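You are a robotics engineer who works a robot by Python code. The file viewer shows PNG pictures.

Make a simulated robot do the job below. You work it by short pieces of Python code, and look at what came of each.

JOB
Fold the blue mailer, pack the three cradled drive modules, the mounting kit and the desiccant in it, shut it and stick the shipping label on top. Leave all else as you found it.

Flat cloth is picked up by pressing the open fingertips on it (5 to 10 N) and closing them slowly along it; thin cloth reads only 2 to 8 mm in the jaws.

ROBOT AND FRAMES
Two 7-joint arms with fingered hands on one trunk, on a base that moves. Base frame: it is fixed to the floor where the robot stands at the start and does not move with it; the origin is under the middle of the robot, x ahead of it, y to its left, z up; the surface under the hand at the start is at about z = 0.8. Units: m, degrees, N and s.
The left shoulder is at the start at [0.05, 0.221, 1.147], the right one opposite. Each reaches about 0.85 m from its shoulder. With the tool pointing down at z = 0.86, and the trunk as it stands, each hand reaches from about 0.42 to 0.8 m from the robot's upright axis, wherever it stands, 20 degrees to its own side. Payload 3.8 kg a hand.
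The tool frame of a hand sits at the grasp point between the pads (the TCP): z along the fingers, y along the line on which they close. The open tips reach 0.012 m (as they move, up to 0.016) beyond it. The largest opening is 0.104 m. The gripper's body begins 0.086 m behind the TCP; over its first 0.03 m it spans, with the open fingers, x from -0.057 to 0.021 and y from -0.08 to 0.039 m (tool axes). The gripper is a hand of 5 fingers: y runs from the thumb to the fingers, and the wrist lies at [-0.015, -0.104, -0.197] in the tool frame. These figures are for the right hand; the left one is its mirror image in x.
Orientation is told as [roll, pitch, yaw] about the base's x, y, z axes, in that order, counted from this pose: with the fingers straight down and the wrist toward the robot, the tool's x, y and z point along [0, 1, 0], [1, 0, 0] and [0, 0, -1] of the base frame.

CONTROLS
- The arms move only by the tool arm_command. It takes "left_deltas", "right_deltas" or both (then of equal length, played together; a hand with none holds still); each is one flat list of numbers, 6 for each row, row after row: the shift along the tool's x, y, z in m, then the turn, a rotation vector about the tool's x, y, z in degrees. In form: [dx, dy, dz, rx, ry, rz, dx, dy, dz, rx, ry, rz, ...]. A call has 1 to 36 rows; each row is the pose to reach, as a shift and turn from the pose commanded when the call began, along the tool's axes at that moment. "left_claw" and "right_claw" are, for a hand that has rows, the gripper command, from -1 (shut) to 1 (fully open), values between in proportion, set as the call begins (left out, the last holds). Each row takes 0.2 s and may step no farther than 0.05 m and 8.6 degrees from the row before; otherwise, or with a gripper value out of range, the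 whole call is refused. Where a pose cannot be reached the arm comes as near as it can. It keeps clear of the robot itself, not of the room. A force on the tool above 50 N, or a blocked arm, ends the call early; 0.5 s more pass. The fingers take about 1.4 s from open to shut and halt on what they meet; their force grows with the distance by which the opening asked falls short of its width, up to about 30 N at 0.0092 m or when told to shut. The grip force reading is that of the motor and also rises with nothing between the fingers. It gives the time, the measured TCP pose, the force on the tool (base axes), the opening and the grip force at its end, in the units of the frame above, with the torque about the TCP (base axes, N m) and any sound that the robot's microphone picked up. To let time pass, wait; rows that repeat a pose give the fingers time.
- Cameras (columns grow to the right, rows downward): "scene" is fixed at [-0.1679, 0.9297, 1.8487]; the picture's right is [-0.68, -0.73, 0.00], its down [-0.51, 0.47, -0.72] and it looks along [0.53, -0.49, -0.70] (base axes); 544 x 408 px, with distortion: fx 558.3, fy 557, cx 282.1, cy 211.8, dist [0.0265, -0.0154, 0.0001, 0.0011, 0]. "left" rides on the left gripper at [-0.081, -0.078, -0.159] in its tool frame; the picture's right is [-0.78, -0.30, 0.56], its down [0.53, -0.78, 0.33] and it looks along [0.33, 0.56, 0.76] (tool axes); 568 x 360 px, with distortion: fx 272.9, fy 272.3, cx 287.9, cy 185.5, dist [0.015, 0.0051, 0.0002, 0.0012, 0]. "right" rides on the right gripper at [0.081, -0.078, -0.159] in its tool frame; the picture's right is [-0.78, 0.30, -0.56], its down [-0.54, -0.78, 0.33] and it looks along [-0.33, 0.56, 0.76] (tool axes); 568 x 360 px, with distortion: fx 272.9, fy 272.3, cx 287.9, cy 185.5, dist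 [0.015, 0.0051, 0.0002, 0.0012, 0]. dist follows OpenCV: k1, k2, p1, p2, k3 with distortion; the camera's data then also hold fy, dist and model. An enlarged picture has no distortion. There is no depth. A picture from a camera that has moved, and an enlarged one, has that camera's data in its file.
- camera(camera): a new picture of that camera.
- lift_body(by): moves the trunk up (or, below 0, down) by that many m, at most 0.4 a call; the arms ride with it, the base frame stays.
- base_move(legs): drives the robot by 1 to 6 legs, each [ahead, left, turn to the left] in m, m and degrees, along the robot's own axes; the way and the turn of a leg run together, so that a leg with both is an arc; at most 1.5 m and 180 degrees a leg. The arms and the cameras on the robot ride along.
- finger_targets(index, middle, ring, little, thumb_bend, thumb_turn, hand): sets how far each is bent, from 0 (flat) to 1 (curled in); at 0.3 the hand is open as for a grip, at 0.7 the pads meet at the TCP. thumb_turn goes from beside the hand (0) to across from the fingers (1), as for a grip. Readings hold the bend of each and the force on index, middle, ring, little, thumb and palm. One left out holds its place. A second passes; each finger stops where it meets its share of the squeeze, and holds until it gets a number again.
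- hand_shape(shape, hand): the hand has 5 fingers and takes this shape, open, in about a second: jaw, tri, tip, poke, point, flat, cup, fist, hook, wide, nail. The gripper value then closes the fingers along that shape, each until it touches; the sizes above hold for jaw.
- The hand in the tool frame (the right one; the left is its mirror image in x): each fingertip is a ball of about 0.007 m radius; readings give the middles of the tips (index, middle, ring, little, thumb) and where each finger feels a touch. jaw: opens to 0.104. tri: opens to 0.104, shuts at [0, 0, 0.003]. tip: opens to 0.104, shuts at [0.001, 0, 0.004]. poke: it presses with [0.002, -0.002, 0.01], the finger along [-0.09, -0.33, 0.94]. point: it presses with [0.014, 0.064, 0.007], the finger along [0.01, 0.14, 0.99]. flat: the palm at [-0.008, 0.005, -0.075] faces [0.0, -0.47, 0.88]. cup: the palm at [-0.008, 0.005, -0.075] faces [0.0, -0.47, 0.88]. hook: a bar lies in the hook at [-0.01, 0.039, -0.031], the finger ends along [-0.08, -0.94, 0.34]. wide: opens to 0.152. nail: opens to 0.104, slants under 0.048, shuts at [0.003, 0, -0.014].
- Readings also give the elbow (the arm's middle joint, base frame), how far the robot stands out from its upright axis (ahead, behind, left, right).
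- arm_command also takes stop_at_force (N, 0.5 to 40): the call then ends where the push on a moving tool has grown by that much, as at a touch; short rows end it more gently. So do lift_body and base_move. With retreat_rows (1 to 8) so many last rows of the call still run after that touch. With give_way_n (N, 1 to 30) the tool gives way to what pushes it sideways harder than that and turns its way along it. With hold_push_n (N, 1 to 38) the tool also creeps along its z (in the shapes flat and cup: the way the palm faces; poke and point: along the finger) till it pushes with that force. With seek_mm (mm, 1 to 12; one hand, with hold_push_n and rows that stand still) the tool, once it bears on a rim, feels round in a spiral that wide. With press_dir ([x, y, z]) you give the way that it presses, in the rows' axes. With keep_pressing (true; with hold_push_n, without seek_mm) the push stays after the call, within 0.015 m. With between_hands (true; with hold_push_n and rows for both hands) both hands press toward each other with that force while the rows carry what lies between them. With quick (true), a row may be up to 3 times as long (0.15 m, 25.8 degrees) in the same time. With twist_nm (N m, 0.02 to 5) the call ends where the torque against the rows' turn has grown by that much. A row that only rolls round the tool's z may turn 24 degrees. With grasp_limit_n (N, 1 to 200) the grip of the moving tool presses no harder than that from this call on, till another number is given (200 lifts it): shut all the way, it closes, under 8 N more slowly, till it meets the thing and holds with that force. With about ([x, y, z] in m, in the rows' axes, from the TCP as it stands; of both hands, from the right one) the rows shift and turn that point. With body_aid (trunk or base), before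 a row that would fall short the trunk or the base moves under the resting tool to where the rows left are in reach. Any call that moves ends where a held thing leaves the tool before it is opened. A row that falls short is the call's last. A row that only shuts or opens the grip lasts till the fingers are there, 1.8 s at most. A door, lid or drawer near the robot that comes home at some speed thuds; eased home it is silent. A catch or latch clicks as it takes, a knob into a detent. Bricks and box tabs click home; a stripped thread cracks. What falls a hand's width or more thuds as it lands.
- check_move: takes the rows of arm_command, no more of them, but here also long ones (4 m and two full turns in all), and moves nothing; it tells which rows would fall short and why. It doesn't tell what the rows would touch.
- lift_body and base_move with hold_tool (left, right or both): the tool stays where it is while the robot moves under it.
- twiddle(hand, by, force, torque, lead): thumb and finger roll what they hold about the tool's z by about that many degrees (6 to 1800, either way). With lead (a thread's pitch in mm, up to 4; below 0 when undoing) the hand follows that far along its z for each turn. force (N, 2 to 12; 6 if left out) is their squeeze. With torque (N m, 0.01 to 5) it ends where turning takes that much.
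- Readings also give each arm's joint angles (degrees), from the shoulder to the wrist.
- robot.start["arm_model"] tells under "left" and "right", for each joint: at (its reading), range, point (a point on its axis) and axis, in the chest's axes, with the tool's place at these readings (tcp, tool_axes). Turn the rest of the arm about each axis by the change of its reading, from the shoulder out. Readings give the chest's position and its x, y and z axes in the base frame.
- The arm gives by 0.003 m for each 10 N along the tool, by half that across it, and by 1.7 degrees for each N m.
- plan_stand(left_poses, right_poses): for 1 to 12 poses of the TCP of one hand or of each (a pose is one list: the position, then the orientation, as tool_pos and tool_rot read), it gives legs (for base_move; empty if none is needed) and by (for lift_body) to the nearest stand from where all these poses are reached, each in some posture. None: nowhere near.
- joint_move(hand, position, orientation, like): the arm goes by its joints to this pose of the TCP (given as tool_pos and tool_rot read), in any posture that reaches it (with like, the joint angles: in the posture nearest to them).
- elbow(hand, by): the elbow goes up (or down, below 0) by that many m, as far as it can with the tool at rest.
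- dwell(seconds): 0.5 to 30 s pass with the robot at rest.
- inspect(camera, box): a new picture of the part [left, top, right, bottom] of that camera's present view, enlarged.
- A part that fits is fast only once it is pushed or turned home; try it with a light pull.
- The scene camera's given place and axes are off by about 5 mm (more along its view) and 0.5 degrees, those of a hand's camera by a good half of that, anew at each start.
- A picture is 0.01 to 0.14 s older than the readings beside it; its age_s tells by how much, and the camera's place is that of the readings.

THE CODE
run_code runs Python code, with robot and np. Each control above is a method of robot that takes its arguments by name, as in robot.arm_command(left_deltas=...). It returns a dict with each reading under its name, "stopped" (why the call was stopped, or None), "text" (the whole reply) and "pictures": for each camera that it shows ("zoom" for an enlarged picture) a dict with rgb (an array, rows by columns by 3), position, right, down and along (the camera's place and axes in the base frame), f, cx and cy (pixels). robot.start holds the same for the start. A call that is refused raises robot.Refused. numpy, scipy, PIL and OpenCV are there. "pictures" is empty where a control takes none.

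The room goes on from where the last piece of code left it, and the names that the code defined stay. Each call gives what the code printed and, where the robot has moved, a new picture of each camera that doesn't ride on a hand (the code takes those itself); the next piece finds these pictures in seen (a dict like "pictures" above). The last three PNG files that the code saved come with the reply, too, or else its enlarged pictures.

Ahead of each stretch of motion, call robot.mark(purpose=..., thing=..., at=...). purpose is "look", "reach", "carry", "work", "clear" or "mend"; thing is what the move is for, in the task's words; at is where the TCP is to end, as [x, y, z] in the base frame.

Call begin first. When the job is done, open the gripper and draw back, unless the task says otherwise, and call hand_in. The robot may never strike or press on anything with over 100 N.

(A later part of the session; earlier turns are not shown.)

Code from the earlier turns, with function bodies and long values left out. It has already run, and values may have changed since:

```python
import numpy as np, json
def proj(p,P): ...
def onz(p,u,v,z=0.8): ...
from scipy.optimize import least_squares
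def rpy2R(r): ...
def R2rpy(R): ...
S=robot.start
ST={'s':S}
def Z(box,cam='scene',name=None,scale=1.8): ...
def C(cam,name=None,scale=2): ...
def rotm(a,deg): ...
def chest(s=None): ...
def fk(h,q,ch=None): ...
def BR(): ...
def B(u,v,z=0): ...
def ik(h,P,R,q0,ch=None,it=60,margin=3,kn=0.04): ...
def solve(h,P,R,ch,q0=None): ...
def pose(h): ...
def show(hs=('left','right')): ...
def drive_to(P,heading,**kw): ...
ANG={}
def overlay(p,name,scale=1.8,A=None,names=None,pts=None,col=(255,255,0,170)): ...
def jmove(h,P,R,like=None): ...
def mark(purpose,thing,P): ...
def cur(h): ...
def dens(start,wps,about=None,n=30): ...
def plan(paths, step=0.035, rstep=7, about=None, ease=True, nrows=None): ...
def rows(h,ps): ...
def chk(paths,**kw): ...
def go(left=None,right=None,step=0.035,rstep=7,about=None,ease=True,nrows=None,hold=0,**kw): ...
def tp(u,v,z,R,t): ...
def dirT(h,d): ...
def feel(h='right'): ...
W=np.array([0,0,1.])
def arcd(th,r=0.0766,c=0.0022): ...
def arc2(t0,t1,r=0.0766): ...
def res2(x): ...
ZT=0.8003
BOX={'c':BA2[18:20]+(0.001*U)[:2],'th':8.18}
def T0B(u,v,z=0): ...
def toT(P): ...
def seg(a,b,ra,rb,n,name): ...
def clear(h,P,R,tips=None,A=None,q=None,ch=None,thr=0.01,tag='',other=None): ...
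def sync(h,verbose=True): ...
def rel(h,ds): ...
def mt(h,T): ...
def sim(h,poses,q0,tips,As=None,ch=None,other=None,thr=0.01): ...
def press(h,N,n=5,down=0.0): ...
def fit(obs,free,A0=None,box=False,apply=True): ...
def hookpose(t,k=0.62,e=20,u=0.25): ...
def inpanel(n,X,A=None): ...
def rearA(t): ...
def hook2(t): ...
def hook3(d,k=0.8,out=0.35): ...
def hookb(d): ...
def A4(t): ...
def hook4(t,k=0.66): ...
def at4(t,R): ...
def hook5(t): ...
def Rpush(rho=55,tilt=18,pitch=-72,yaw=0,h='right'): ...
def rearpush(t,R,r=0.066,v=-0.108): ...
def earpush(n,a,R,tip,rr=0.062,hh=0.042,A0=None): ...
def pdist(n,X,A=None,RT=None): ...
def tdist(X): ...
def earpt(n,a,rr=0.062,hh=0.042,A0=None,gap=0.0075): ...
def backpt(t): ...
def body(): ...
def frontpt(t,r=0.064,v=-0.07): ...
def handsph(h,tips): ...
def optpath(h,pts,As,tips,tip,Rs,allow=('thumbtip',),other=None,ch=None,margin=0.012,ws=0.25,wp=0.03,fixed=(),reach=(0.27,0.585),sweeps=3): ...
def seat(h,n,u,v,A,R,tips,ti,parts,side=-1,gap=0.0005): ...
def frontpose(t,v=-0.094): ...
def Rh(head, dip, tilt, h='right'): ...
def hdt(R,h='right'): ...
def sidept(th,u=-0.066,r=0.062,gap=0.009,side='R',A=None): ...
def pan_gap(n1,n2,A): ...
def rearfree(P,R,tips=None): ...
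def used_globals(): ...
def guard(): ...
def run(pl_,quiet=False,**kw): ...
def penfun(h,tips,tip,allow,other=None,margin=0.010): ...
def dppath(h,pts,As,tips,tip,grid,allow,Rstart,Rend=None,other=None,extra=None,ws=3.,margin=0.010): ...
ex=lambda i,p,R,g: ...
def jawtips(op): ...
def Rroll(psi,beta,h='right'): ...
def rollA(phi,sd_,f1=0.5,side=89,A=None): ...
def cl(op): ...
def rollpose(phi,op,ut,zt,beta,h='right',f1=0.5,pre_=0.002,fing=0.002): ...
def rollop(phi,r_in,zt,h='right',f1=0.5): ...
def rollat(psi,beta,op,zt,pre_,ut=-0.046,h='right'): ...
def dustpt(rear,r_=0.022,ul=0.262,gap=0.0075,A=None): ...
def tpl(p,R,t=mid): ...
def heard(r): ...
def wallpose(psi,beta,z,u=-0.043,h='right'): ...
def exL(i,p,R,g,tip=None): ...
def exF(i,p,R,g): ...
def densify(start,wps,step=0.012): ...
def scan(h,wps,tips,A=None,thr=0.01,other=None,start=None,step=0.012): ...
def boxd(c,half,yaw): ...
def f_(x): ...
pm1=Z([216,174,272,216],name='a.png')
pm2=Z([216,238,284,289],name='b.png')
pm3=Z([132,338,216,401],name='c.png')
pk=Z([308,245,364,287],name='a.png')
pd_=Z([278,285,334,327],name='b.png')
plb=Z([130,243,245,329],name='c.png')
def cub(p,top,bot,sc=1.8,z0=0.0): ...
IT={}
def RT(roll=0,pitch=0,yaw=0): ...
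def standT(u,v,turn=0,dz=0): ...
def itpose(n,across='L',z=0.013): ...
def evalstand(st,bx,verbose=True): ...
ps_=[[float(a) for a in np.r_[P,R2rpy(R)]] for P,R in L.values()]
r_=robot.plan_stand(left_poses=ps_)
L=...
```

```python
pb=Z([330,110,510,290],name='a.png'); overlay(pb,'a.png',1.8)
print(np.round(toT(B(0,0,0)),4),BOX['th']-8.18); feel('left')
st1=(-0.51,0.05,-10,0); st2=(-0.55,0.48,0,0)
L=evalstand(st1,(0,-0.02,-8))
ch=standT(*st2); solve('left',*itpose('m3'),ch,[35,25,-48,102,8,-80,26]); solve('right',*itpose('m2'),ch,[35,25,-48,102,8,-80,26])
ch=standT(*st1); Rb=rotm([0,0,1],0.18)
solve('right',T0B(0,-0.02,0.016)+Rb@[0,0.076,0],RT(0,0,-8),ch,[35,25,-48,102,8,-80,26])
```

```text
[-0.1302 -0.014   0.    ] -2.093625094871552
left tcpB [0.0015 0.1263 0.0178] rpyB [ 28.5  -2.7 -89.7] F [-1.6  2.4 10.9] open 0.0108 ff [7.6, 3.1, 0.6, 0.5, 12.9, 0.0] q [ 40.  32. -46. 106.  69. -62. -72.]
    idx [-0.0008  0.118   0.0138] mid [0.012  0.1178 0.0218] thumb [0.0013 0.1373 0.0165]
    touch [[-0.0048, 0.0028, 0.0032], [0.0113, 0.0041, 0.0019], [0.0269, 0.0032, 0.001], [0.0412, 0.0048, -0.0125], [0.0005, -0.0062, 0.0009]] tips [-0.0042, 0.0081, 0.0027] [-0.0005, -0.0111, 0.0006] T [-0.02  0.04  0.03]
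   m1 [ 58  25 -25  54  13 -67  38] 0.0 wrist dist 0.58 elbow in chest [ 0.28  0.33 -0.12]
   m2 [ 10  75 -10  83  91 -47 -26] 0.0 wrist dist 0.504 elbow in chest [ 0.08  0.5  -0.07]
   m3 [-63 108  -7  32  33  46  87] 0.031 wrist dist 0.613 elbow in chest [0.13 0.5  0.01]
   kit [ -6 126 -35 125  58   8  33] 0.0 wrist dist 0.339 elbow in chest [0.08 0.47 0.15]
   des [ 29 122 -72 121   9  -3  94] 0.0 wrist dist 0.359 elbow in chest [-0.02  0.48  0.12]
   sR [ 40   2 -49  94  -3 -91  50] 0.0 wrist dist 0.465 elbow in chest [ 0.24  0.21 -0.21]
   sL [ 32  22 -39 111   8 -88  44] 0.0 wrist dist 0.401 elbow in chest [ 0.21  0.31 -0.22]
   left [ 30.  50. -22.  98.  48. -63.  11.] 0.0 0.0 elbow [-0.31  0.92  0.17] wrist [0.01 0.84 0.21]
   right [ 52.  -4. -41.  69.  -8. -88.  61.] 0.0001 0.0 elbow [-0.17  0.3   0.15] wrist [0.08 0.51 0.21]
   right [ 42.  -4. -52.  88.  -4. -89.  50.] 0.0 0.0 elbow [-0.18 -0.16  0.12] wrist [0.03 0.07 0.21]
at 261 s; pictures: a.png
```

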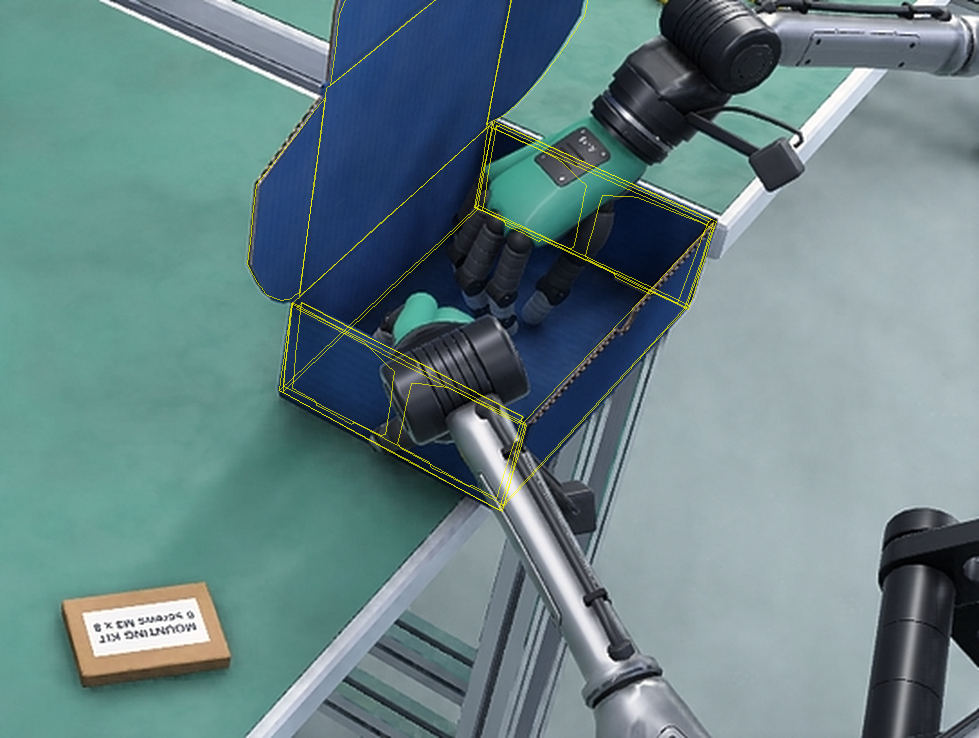

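```python
import inspect, time
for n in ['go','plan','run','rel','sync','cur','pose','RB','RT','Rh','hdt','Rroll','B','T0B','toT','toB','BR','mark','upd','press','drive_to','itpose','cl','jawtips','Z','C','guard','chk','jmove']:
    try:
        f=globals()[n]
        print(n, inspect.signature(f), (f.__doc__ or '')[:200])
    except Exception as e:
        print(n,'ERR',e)
print(BOX, ANG)
print(IT)
p=C('scene','s0.png') if False else None
```

```text
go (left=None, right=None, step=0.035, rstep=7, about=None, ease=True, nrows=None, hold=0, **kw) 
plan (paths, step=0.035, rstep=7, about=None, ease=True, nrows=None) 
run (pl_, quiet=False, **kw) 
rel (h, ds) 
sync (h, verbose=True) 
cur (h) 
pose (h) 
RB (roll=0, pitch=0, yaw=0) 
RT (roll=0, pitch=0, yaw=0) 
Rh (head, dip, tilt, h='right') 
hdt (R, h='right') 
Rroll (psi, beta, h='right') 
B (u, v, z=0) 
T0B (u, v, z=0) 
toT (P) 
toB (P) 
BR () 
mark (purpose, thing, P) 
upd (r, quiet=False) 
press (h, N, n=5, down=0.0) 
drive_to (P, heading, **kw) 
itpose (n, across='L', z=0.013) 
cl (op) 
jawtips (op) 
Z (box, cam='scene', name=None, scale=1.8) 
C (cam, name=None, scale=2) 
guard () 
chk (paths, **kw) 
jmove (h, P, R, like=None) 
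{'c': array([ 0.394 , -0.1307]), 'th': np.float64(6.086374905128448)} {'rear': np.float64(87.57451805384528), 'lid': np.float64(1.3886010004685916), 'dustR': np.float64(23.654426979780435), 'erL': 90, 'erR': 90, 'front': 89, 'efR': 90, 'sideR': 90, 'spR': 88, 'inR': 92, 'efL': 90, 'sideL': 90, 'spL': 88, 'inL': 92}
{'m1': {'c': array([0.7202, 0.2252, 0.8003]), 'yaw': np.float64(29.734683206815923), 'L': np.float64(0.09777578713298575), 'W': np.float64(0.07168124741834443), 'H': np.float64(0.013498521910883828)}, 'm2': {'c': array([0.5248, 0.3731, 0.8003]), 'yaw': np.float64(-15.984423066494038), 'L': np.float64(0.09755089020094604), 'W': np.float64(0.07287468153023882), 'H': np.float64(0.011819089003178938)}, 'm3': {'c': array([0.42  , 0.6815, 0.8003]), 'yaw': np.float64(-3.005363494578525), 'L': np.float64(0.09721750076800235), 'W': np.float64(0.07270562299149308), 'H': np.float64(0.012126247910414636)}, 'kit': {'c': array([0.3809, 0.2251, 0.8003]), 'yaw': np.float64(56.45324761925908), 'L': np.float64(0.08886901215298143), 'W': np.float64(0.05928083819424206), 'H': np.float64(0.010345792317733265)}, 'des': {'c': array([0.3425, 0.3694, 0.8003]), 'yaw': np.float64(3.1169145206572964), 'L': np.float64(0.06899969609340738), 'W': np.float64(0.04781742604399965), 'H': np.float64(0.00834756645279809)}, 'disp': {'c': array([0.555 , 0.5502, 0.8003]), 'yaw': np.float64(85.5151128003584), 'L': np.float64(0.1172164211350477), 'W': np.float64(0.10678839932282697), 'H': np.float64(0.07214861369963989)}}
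at 261 s; pictures: none, as the robot has not moved
```

```python
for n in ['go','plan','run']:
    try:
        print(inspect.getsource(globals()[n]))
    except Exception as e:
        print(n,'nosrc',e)
ps=C('scene','s0.png')
pl=C('left','l0.png')
pr=C('right','r0.png')
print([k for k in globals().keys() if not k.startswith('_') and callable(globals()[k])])
```

```text
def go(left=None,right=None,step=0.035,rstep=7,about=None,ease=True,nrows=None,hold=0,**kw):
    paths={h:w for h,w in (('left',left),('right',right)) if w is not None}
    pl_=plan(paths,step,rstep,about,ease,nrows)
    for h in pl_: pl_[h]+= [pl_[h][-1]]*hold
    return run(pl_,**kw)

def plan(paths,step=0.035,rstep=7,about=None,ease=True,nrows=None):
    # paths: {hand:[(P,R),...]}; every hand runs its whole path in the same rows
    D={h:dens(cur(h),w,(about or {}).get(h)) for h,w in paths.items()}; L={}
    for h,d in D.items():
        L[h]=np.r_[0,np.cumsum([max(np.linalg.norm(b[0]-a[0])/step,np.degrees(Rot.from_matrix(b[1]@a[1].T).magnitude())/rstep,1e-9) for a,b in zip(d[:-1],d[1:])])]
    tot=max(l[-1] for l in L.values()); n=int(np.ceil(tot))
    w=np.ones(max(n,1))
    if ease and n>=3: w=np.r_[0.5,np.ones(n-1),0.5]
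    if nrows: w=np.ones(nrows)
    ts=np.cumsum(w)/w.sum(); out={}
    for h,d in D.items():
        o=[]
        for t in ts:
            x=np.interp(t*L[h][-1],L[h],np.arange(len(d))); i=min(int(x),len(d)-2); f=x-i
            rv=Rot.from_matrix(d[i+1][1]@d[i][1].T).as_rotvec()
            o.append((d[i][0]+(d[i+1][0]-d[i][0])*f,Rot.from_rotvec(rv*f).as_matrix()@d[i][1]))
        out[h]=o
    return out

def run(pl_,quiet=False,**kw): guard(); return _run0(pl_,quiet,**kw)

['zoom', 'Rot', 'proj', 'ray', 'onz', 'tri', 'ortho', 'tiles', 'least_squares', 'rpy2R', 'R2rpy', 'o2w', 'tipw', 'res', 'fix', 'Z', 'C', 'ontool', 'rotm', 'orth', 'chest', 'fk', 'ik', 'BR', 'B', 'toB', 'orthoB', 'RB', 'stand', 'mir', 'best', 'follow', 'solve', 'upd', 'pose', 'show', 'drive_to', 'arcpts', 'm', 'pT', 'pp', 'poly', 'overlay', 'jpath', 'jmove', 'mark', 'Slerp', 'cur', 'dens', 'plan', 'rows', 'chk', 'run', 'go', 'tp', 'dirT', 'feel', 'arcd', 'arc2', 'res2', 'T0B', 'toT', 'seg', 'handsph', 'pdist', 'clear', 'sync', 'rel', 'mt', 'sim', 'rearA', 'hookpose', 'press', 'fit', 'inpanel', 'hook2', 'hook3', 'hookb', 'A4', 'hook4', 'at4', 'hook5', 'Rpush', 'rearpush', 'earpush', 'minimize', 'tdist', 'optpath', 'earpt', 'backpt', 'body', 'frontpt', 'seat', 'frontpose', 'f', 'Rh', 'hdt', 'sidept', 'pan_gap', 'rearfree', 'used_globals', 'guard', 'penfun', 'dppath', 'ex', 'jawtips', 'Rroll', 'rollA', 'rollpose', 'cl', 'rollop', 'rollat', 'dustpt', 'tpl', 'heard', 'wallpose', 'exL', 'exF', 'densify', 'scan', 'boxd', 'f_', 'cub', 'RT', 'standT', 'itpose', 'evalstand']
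at 261 s; pictures: s0.png, l0.png, r0.png
```

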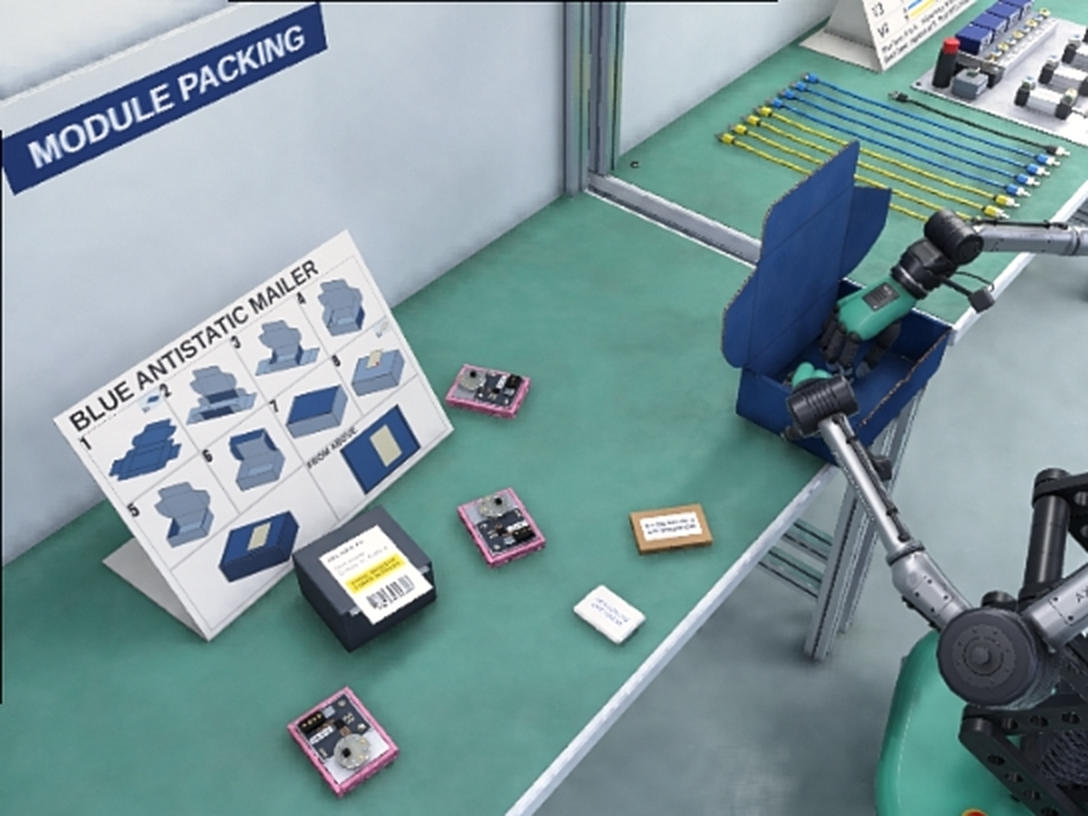

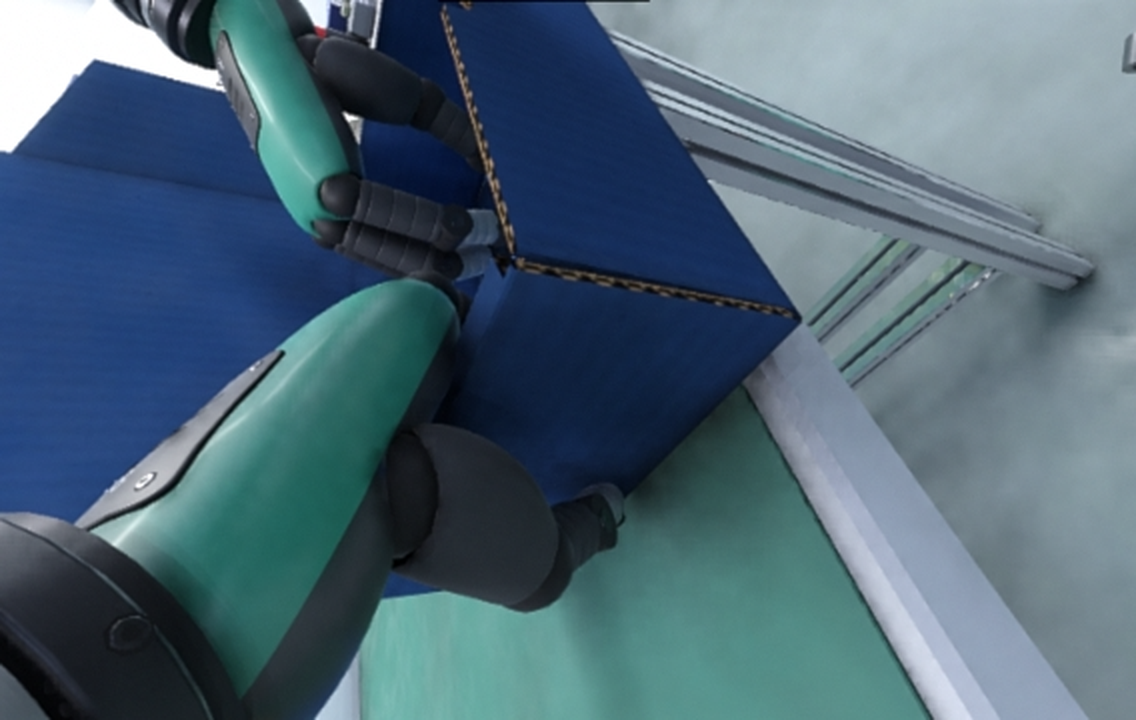

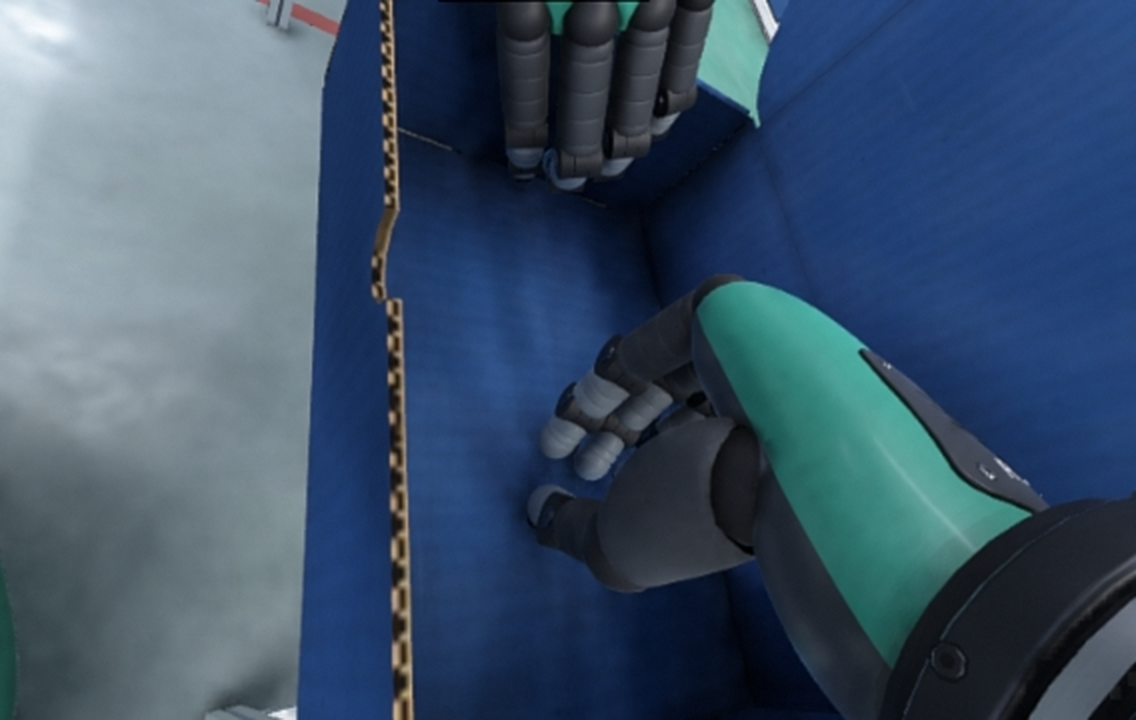

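```python
sync('left'); sync('right')
show()
Pl,Rl=pose('left'); Pr,Rr=pose('right')
cN=T0B(0.0,-0.02); thN=8.18-8
dR=rotm([0,0,1],thN-BOX['th'])
Pl1=Pl+W*0.0005
PlN=cN+dR@(Pl1-B(0,0,0)); RlN=dR@Rl
print(toT(PlN), cur('left')[0]-Pl, cur('right')[0]-Pr)
Pr1=Pr+W*0.105-BR()@np.array([0.01,0,0])
scan('right',[(Pr1,Rr)],jawtips(0.01),other=('left',Pl,Rl,None))
sim('left',[(PlN,RlN)],ST['s']['left_joint angles'],jawtips(0.01))
sim('right',[(Pr1,Rr)],ST['s']['right_joint angles'],jawtips(0.01))
# stand 2 evaluation
ch2=standT(-0.55,0.48,0)
for h,n in (('left','m3'),('right','m2')):
    P,R=itpose(n)
    solve(h,P,R,ch2,[35,25,-30,102,8,-80,0]); solve(h,P+W*0.14-rotm([0,0,1],8.18)@[0.05,0,0],R,ch2,[35,25,-30,102,8,-80,0])
ch1=standT(-0.51,0.05,-10)
Rb=rotm([0,0,1],thN)
for h,v in (('left',-0.076),('right',0.076),('left',0)):
    solve(h,cN+Rb@[0,v,0.016],RT(0,0,-8),ch1,[35,25,-30,102,8,-80,0]); solve(h,cN+Rb@[0,v,0.11],RT(0,0,-8),ch1,[35,25,-30,102,8,-80,0])
```

```text
cmd offset left [ 0.0001 -0.0003 -0.0062]
  cmd offset right [ 0.0014 -0.0022 -0.0099]
left tcpB [0.0015 0.1263 0.0178] rpyB [ 28.5  -2.7 -89.7] F [-1.6  2.4 10.9] open 0.0108 ff [7.6, 3.1, 0.6, 0.5, 12.9, 0.0] q [ 40.  32. -46. 106.  69. -62. -72.]
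    idx [-0.0008  0.118   0.0138] mid [0.012  0.1178 0.0218] thumb [0.0013 0.1373 0.0165]
right tcpB [-0.0048 -0.0288  0.0146] rpyB [-0.1 -3.9 61.7] F [-0.8  0.5 21.1] open 0.0103 ff [0.0, 0.1, 0.0, 0.1, 21.5, 0.1] q [ 11.  47. -20. 127.  49. -64.  -3.]
    idx [-0.0048 -0.0148  0.012 ] mid [ 0.011  -0.0227  0.0111] thumb [-0.0097 -0.0397  0.0112]
[0.0191 0.1049 0.0183] [ 0.0001 -0.0003 -0.0062] [ 0.0017 -0.0021 -0.0099]
  scan right 8 {}
    0 q[ 61  10 -47  59  80 -66 -98] e0.000/0 w[0.08 0.24 0.19] left rear:palm -6; lid:palm -8; erL:palm 3; sideL:palm 1; spL:palm 2; inL:palm 3; dustL:flange -27; TABLE:indextip 4
    0 q[ 22  50 -15 136  58 -78   5] e0.000/0 w[-0.06 -0.14  0.31] right 
   left [ 24.  34.  -6.  98.  38. -73.  -1.] 0.0 0.0 elbow [-0.3   0.86  0.12] wrist [0.01 0.84 0.21]
   left [ 30.  36.   4. 115.  43. -97.   3.] 0.0001 0.0 elbow [-0.29  0.87  0.14] wrist [-0.04  0.83  0.35]
   right [ 47. -10. -31.  69. -18. -86.  54.] 0.0 0.0 elbow [-0.18  0.33  0.14] wrist [0.08 0.51 0.21]
   right [  52.  -10.  -31.   89.  -17. -110.   48.] 0.0 0.0 elbow [-0.17  0.33  0.16] wrist [0.03 0.51 0.35]
   left [ 33.  -6. -41.  94. -13. -89.  41.] 0.0 0.0 elbow [-0.17  0.19  0.09] wrist [ 0.02 -0.05  0.21]
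   left [  42.   -8.  -39.   99.   -9. -103.   39.] 0.0 0.0 elbow [-0.13  0.17  0.12] wrist [ 0.02 -0.05  0.31]
   right [ 35. -10. -44.  88. -13. -88.  42.] 0.0 0.0 elbow [-0.21 -0.13  0.1 ] wrist [0.03 0.07 0.21]
   right [  44.  -13.  -42.   93.  -10. -100.   39.] 0.0 0.0 elbow [-0.17 -0.12  0.13] wrist [0.03 0.07 0.31]
   left [ 28.   3. -34. 105.  -8. -90.  36.] 0.0 0.0 elbow [-0.18  0.24  0.08] wrist [0.03 0.02 0.21]
   left [  38.    1.  -33.  110.   -4. -104.   33.] 0.0 0.0 elbow [-0.14  0.22  0.1 ] wrist [0.03 0.02 0.31]
at 261 s; pictures: scene
```

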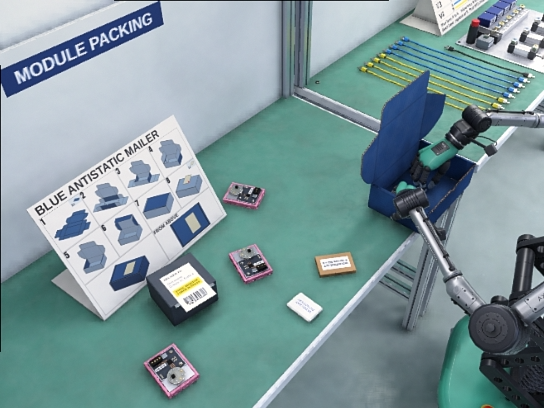

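```python
def RobP(a,l,z,st=None):
    x,y,hd=st or ST['s']['robot x, y, heading']; return np.array([x,y,0])+rotm([0,0,1],hd)@[a,l,0]+W*(ZT+z)
def RobR(roll=0,pitch=0,yaw=0,st=None):
    x,y,hd=st or ST['s']['robot x, y, heading']; return rotm([0,0,1],hd)@rpy2R([roll,pitch,yaw])
mark('clear','blue mailer',Pr1)
r=go(left=[(Pl1,Rl)],right=[(Pr1,Rr)],quiet=True); print(heard(r)); show()
mark('carry','blue mailer',PlN)
sync('left',False); sync('right',False)
Pr2=Pr1+W*0.04-BR()@np.array([0.02,0.0,0])
r=go(left=[(PlN,RlN)],right=[(Pr2,RobR(0,0,-5))],step=0.018,rstep=7,quiet=True); print(heard(r)); show()
ps=Z([330,40,544,240],'scene','s1.png')
```

```text
[]
left tcpB [0.0024 0.1253 0.0198] rpyB [ 27.9  -2.4 -89.7] F [-0.  -0.1  2.8] open 0.0085 ff [7.3, 3.8, 0.6, 0.4, 12.0, 0.0] q [ 40.  32. -46. 106.  70. -62. -72.]
    idx [0.0003 0.1172 0.0136] mid [0.0135 0.116  0.023 ] thumb [0.0029 0.1355 0.0175]
right tcpB [-0.0147 -0.0255  0.121 ] rpyB [ 0.1 -3.7 61.8] F [ 0.8 -0.2 -0.1] open 0.0102 ff [0.0, 0.0, 0.1, 0.1, 0.0, 0.0] q [ 22.  49. -16. 136.  58. -79.   5.]
    idx [-0.0148 -0.0115  0.1184] mid [ 0.0011 -0.0194  0.1174] thumb [-0.0212 -0.0366  0.1175]
  off target left [-0.0269 -0.001   0.0003]
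  off target right [ 0.0068  0.0022 -0.0105]
[]
left tcpB [0.118  0.1232 0.0186] rpyB [ 28.5  -2.6 -94.6] F [-2.4 -0.4  4.2] open 0.0067 ff [6.9, 4.8, 0.7, 0.4, 11.8, 0.0] q [ 56.  15. -46.  71.  77. -66. -91.]
    idx [0.1152 0.1153 0.0124] mid [0.1274 0.1145 0.0203] thumb [0.1193 0.1334 0.0163]
right tcpB [-0.028  -0.0266  0.1491] rpyB [ 0.5 -0.9 25.1] F [-0.7  0.2  0.3] open 0.0102 ff [0.0, 0.0, 0.0, 0.1, 0.0, 0.0] q [  33.   39.  -27.  144.   32. -106.   46.]
    idx [-0.0198 -0.0154  0.1459] mid [-0.0118 -0.0312  0.1448] thumb [-0.0399 -0.0317  0.1462]
at 265 s; pictures: scene, s1.png
```

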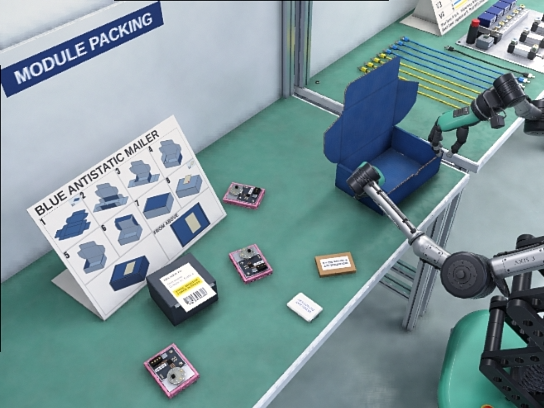

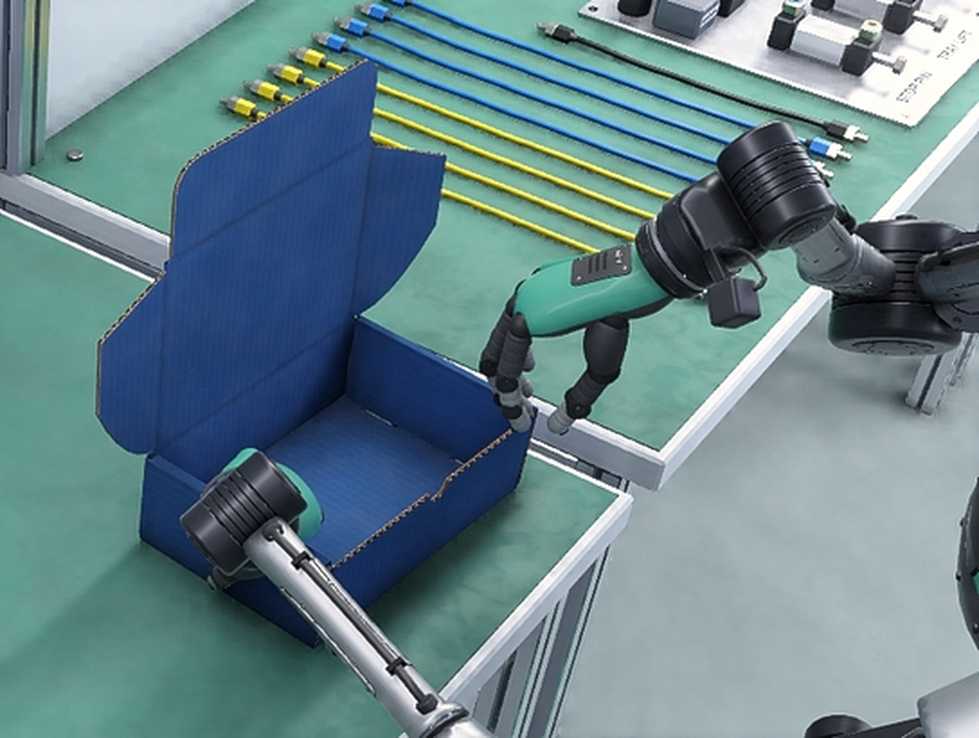

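```python
P2,R2=pose('left'); dth=-94.6+89.7
cnew=P2-rotm([0,0,1],BOX['th']+dth)@np.array([0.0024,0.1253,0]); BOX['c']=cnew[:2].copy(); BOX['th']+=dth
print(toT(B(0,0,0)),BOX['th']-8.18)
ps=Z([325,50,455,235],'scene','s1.png',1.8)
overlay(ps,'s1o.png',1.8,names=['front','rear','lid','tuck','dustL','dustR','spL','spR'])
print(ps['rgb'].shape)
```

```text
[-0.0255 -0.0193  0.    ] -6.993625094871543
(410, 544, 3)
at 265 s; pictures: s1.png, s1o.png
```

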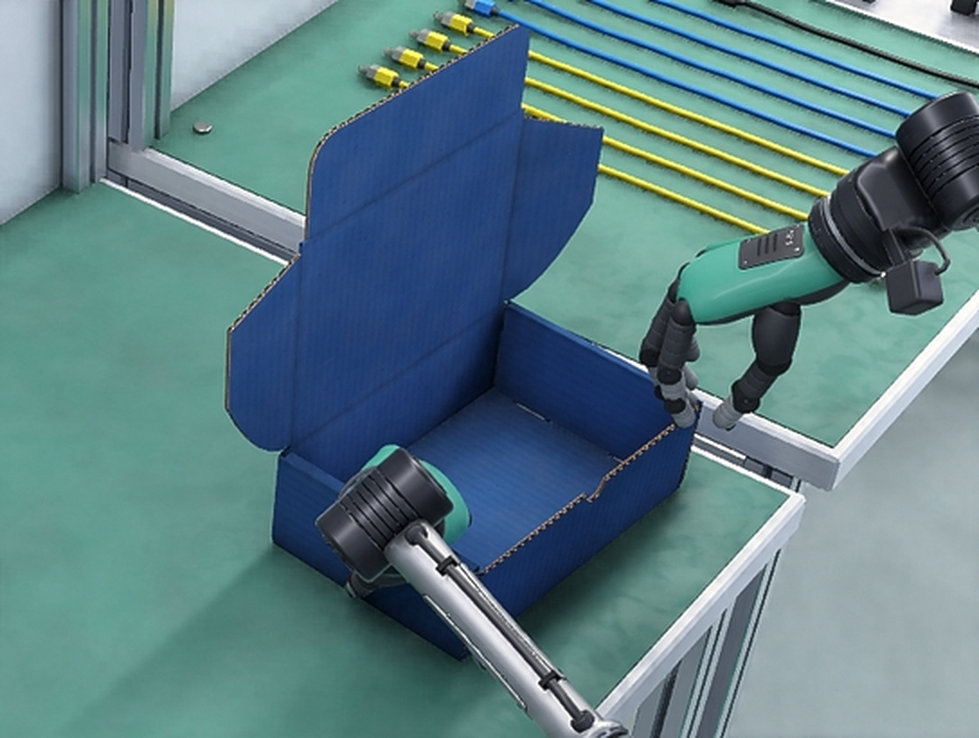

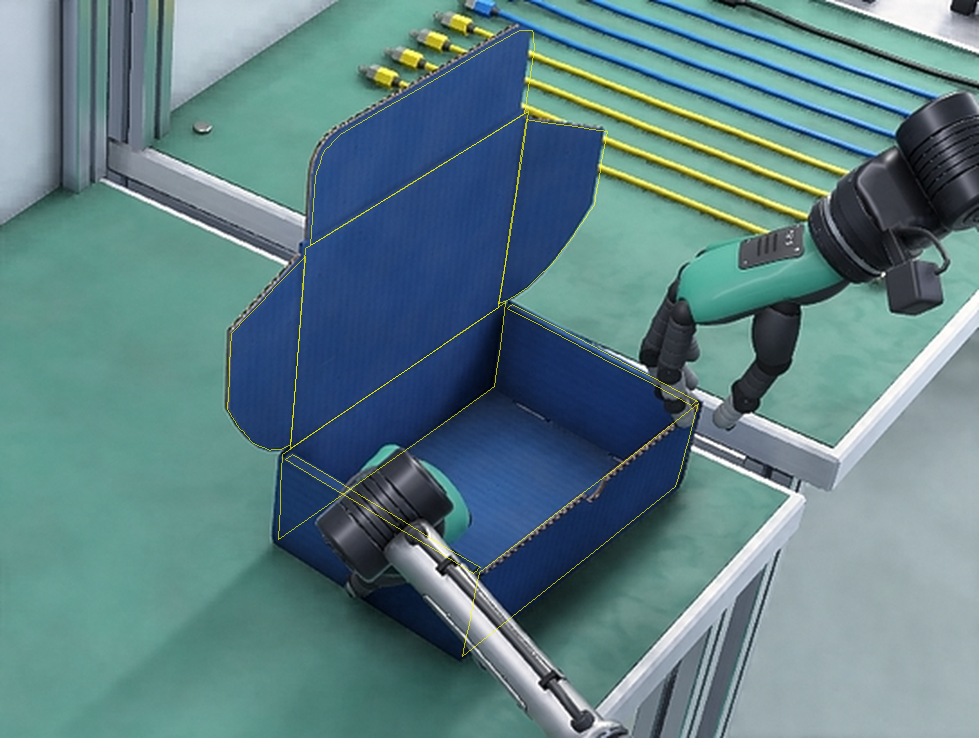

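```python
def stT(u,v,turn): p=T0B(u,v); return [p[0],p[1],8.18+turn]
def drivepath(st0,st1,n=12):
    # base poses along the arc that drive_to asks for
    turn=st1[2]-st0[2]; d=rotm([0,0,1],-(st0[2]+turn/2))@np.array([st1[0]-st0[0],st1[1]-st0[1],0]); p=np.array([st0[0],st0[1],0.]); o=[]
    for i in range(n):
        p=p+rotm([0,0,1],st0[2]+turn*(i+0.5)/n)@d/n; o.append([p[0],p[1],st0[2]+turn*(i+1)/n])
    return o
def ride(P,R,st0,sts):
    R0_=rotm([0,0,1],st0[2]); a=R0_.T@(P-np.array([st0[0],st0[1],0])); 
    return [(np.array([s[0],s[1],0])+rotm([0,0,1],s[2])@a, rotm([0,0,1],s[2]-st0[2])@R) for s in sts]
sync('left',False); sync('right',False)
Pl,Rl=pose('left'); st0=ST['s']['robot x, y, heading']; st2=stT(-0.55,0.48,0)
up=Pl+W*0.095-BR()@np.array([0.02,0,0])
Lw=[(up,Rl),(RobP(0.52,0.30,0.125),RobR(0,-5,-11))]
Rw=[(RobP(0.52,-0.06,0.125),RobR(0,-8,-15))]
scan('left',Lw,jawtips(0.04)); scan('right',Rw,jawtips(0.01))
sim('left',Lw,ST['s']['left_joint angles'],jawtips(0.04)); sim('right',Rw,ST['s']['right_joint angles'],jawtips(0.01))
sts=drivepath(st0,st2); print(np.round([toT(np.r_[s[:2],ZT])[:2] for s in sts],3))
scan('left',ride(*Lw[-1],st0,sts),jawtips(0.04),thr=0.05,start=Lw[-1]); scan('right',ride(*Rw[-1],st0,sts),jawtips(0.01),thr=0.05,start=Rw[-1])
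chk({'left':Lw,'right':Rw})
```

```text
scan left 23 {'spL': 'palm 9 @0'}
  scan right 11 {}
    0 q[ 61  20 -45  84  79 -73 -79] e0.000/0 w[-0.1   0.24  0.29] left 
    1 q[ 25  64 -12 118  55 -67  21] e0.000/0 w[-0.31  0.4   0.31] left 
    0 q[  51   20  -49  115    5 -107   62] e0.000/0 w[-0.18  0.05  0.31] right 
[[-0.584  0.019]
 [-0.586  0.061]
 [-0.587  0.103]
 [-0.587  0.145]
 [-0.586  0.187]
 [-0.584  0.229]
 [-0.58   0.271]
 [-0.576  0.313]
 [-0.571  0.354]
 [-0.565  0.396]
 [-0.558  0.437]
 [-0.55   0.478]]
  scan left 33 {}
  scan right 28 {'front': 'thumbtip 36 @3', 'efL': 'thumbtip 37 @3', 'sideL': 'thumbtip 32 @3', 'spL': 'thumbtip 31 @3', 'inL': 'thumbtip 32 @2'}
CHECK 19 every row is in reach
left fingertips at the last pose, as now bent (base frame): [[0.306, 0.281, 0.921], [0.303, 0.296, 0.922], [0.3, 0.313, 0.925], [0.296, 0.329, 0.937], [0.286, 0.282, 0.921]]
right fingertips at the last pose, as now bent (base frame): [[0.458, -0.035, 0.922], [0.461, -0.052, 0.922], [0.464, -0.067, 0.926], [0.467, -0.083, 0.939], [0.434, -0.045, 0.92]]
at 265 s; pictures: scene
```

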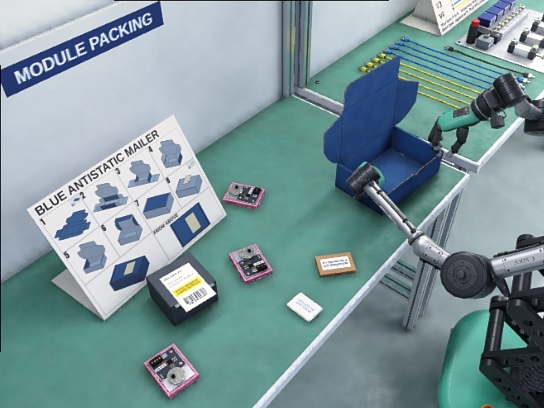

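```python
mark('clear','blue mailer',Lw[-1][0])
r=go(left=[(Pl+W*0.003,Rl)],nrows=2,left_claw=cl(0.042),grasp_limit_n=200,quiet=True); print(heard(r),r['left_opening'])
sync('left',False); sync('right',False)
r=go(left=Lw,right=Rw,step=0.04,rstep=8,quiet=True); print(heard(r)); show()
pl=C('left','l0.png'); ps=C('scene','s0.png')
```

```text
['heard: click, click'] 0.0399
[]
left tcpB [-0.1916  0.4096  0.1251] rpyB [ 0.  -4.8 11.9] F [ 0.2 -0.5  1. ] open 0.0402 ff [0.0, 0.0, 0.1, 0.0, 0.0, 0.1] q [ 23.  60.  -8. 118.  54. -71.  19.]
    idx [-0.1628  0.4096  0.1234] mid [-0.1675  0.4254  0.1235] thumb [-0.2199  0.4036  0.1205]
right tcpB [-0.049   0.0786  0.1242] rpyB [ 0.1 -7.8  8.5] F [ 0.1  0.6 -0.2] open 0.0102 ff [0.1, 0.1, 0.0, 0.0, 0.1, 0.1] q [  49.   18.  -48.  115.    3. -107.   60.]
    idx [-0.0377  0.087   0.1225] mid [-0.0344  0.0696  0.1215] thumb [-0.0614  0.0772  0.1198]
at 271 s; pictures: scene, l0.png, s0.png
```

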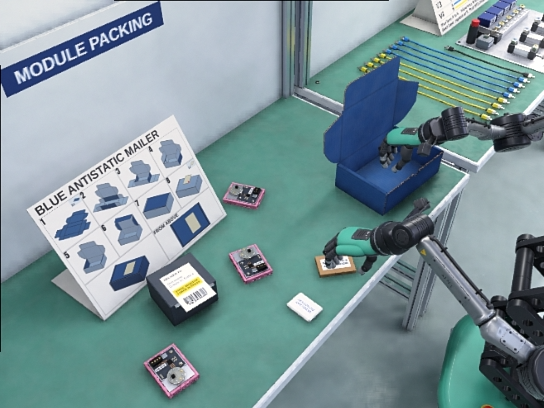

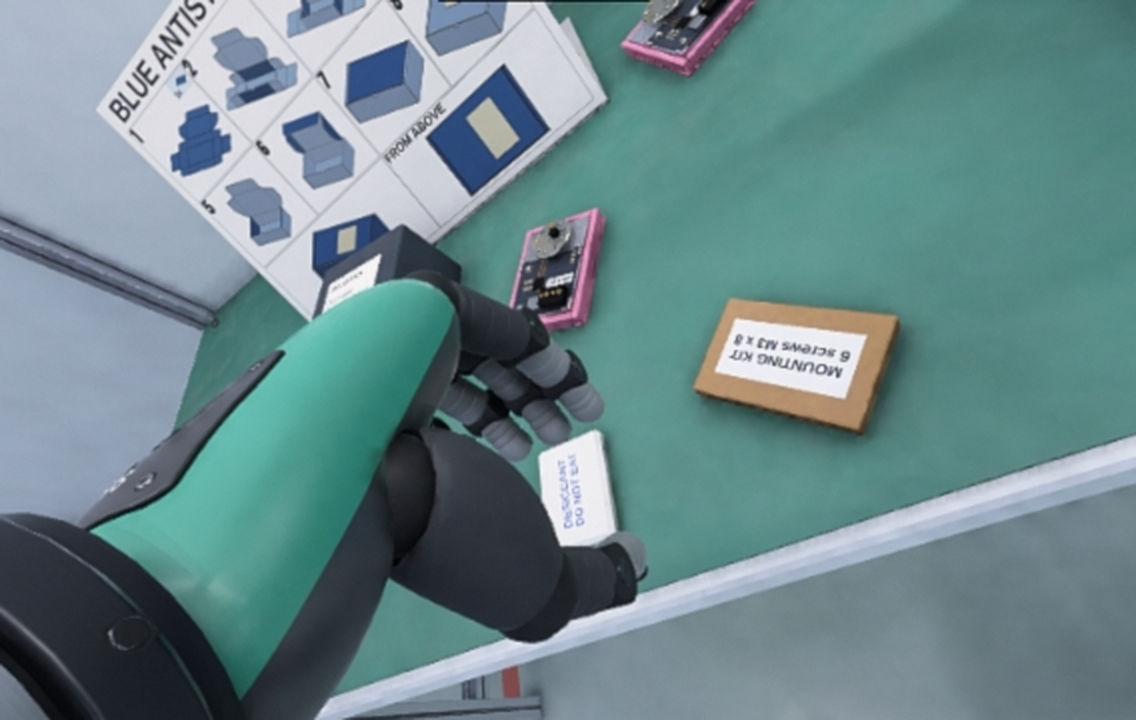

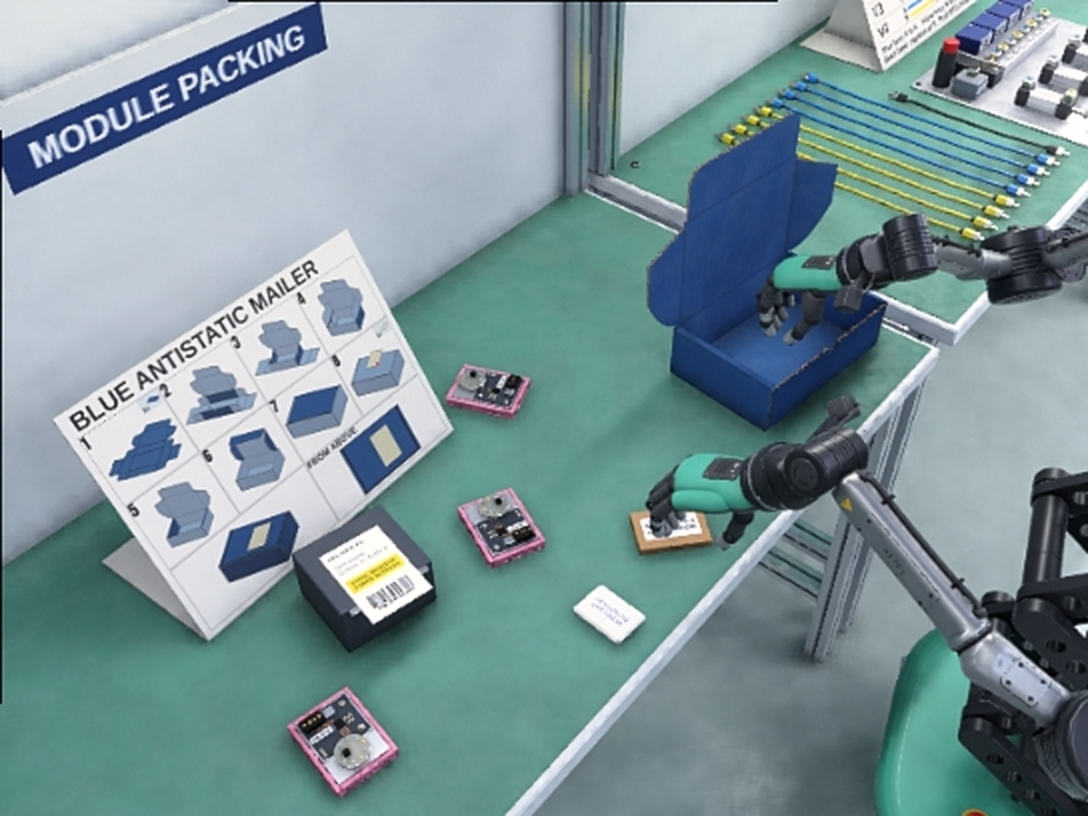

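```python
pr=C('right','r0.png')
ps=Z([325,110,455,225],'scene','s1.png',1.8)
overlay(ps,'s1o.png',1.8,names=['front','rear','lid','dustL','dustR','spL','spR','inR','sideL'])
```

```text
at 271 s; pictures: r0.png, s1.png, s1o.png
```

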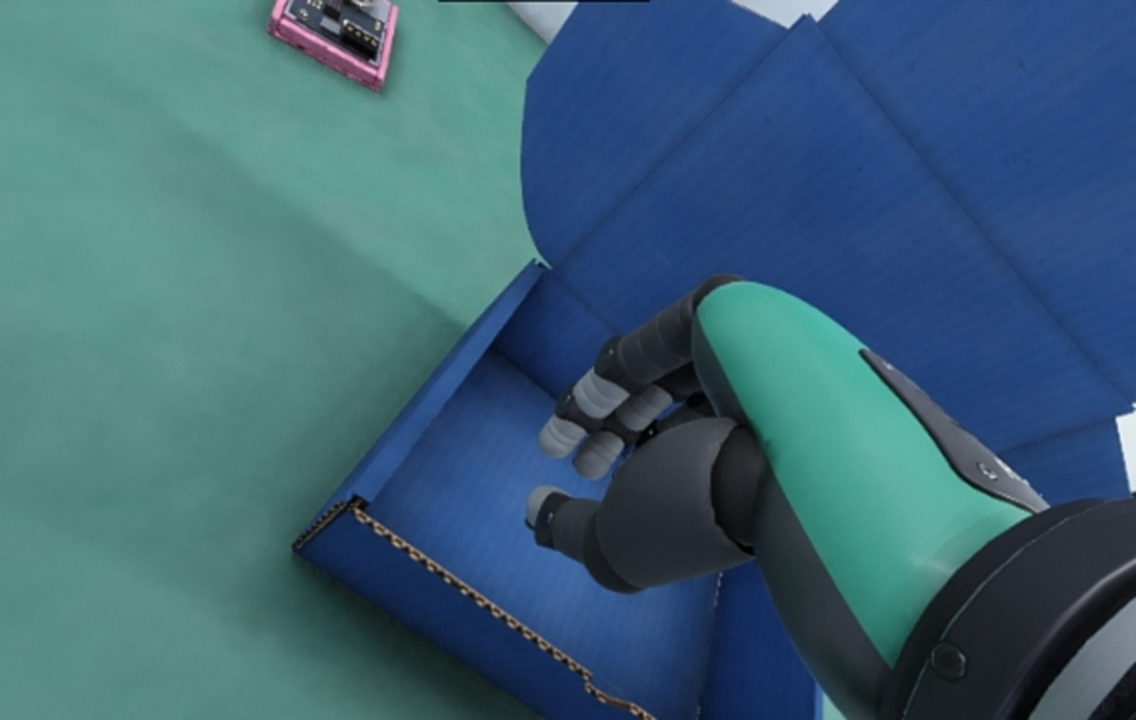

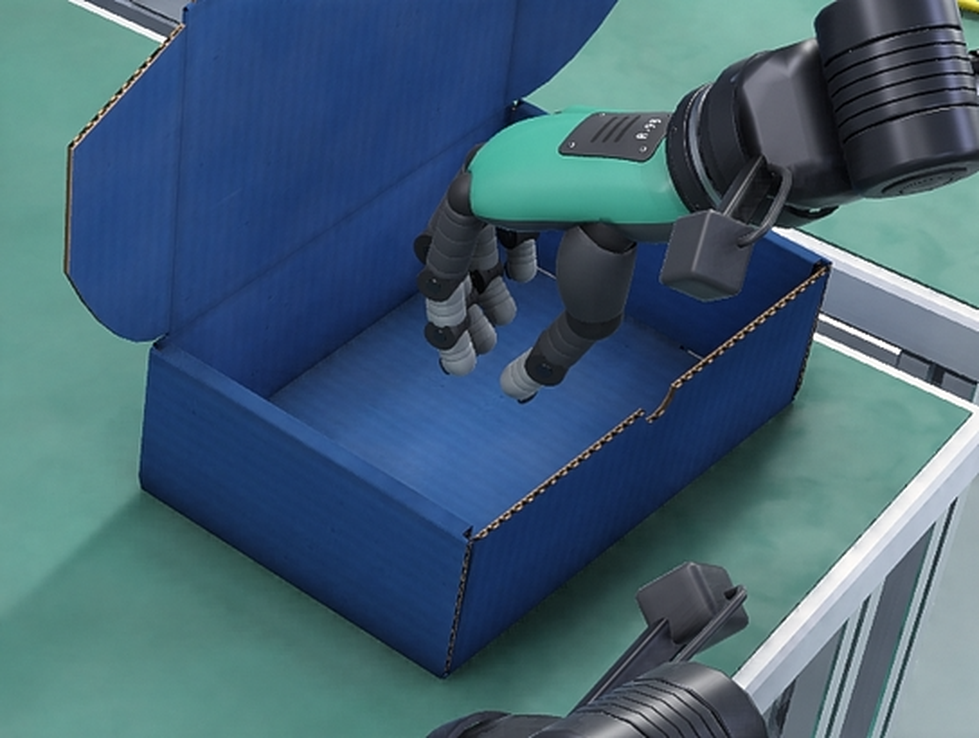

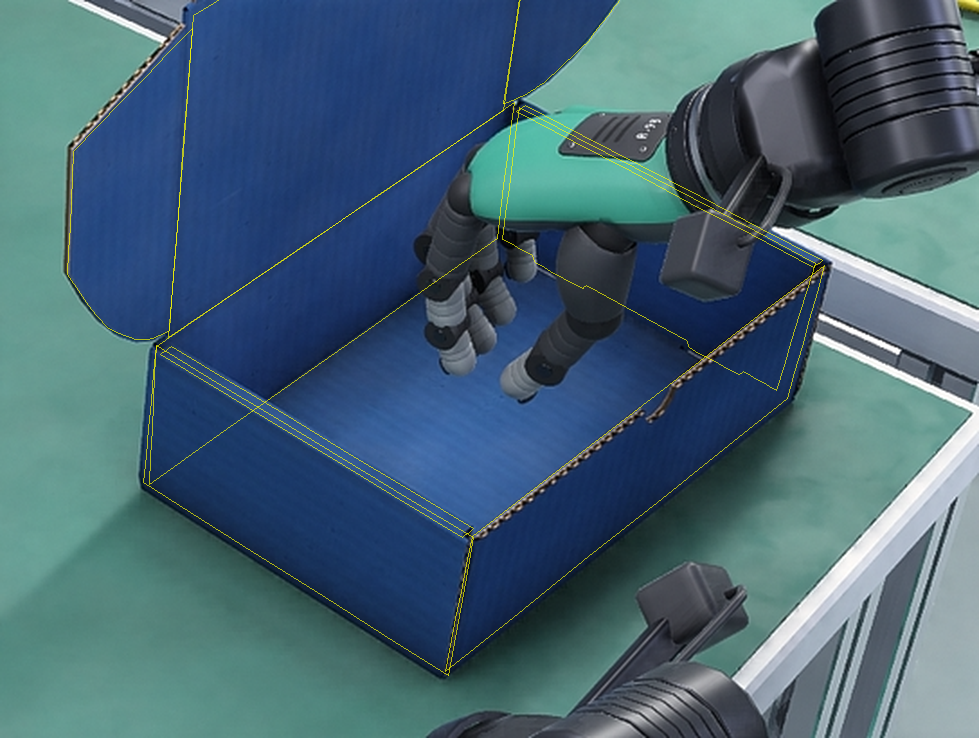

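```python
mark('reach','drive modules',IT['m3']['c']+W*0.013)
r=drive_to(np.array(st2[:2]),st2[2]); print(heard(r))
for h in ('left','right'): print(h,toT(pose(h)[0]))
pl=C('left','l0.png'); pr=C('right','r0.png')
```

```text
[-0.0863, 0.3017, 8.0] 274.2
[]
left [-0.028   0.7784  0.125 ]
right [-0.0283  0.4205  0.1246]
at 274 s; pictures: scene, l0.png, r0.png
```

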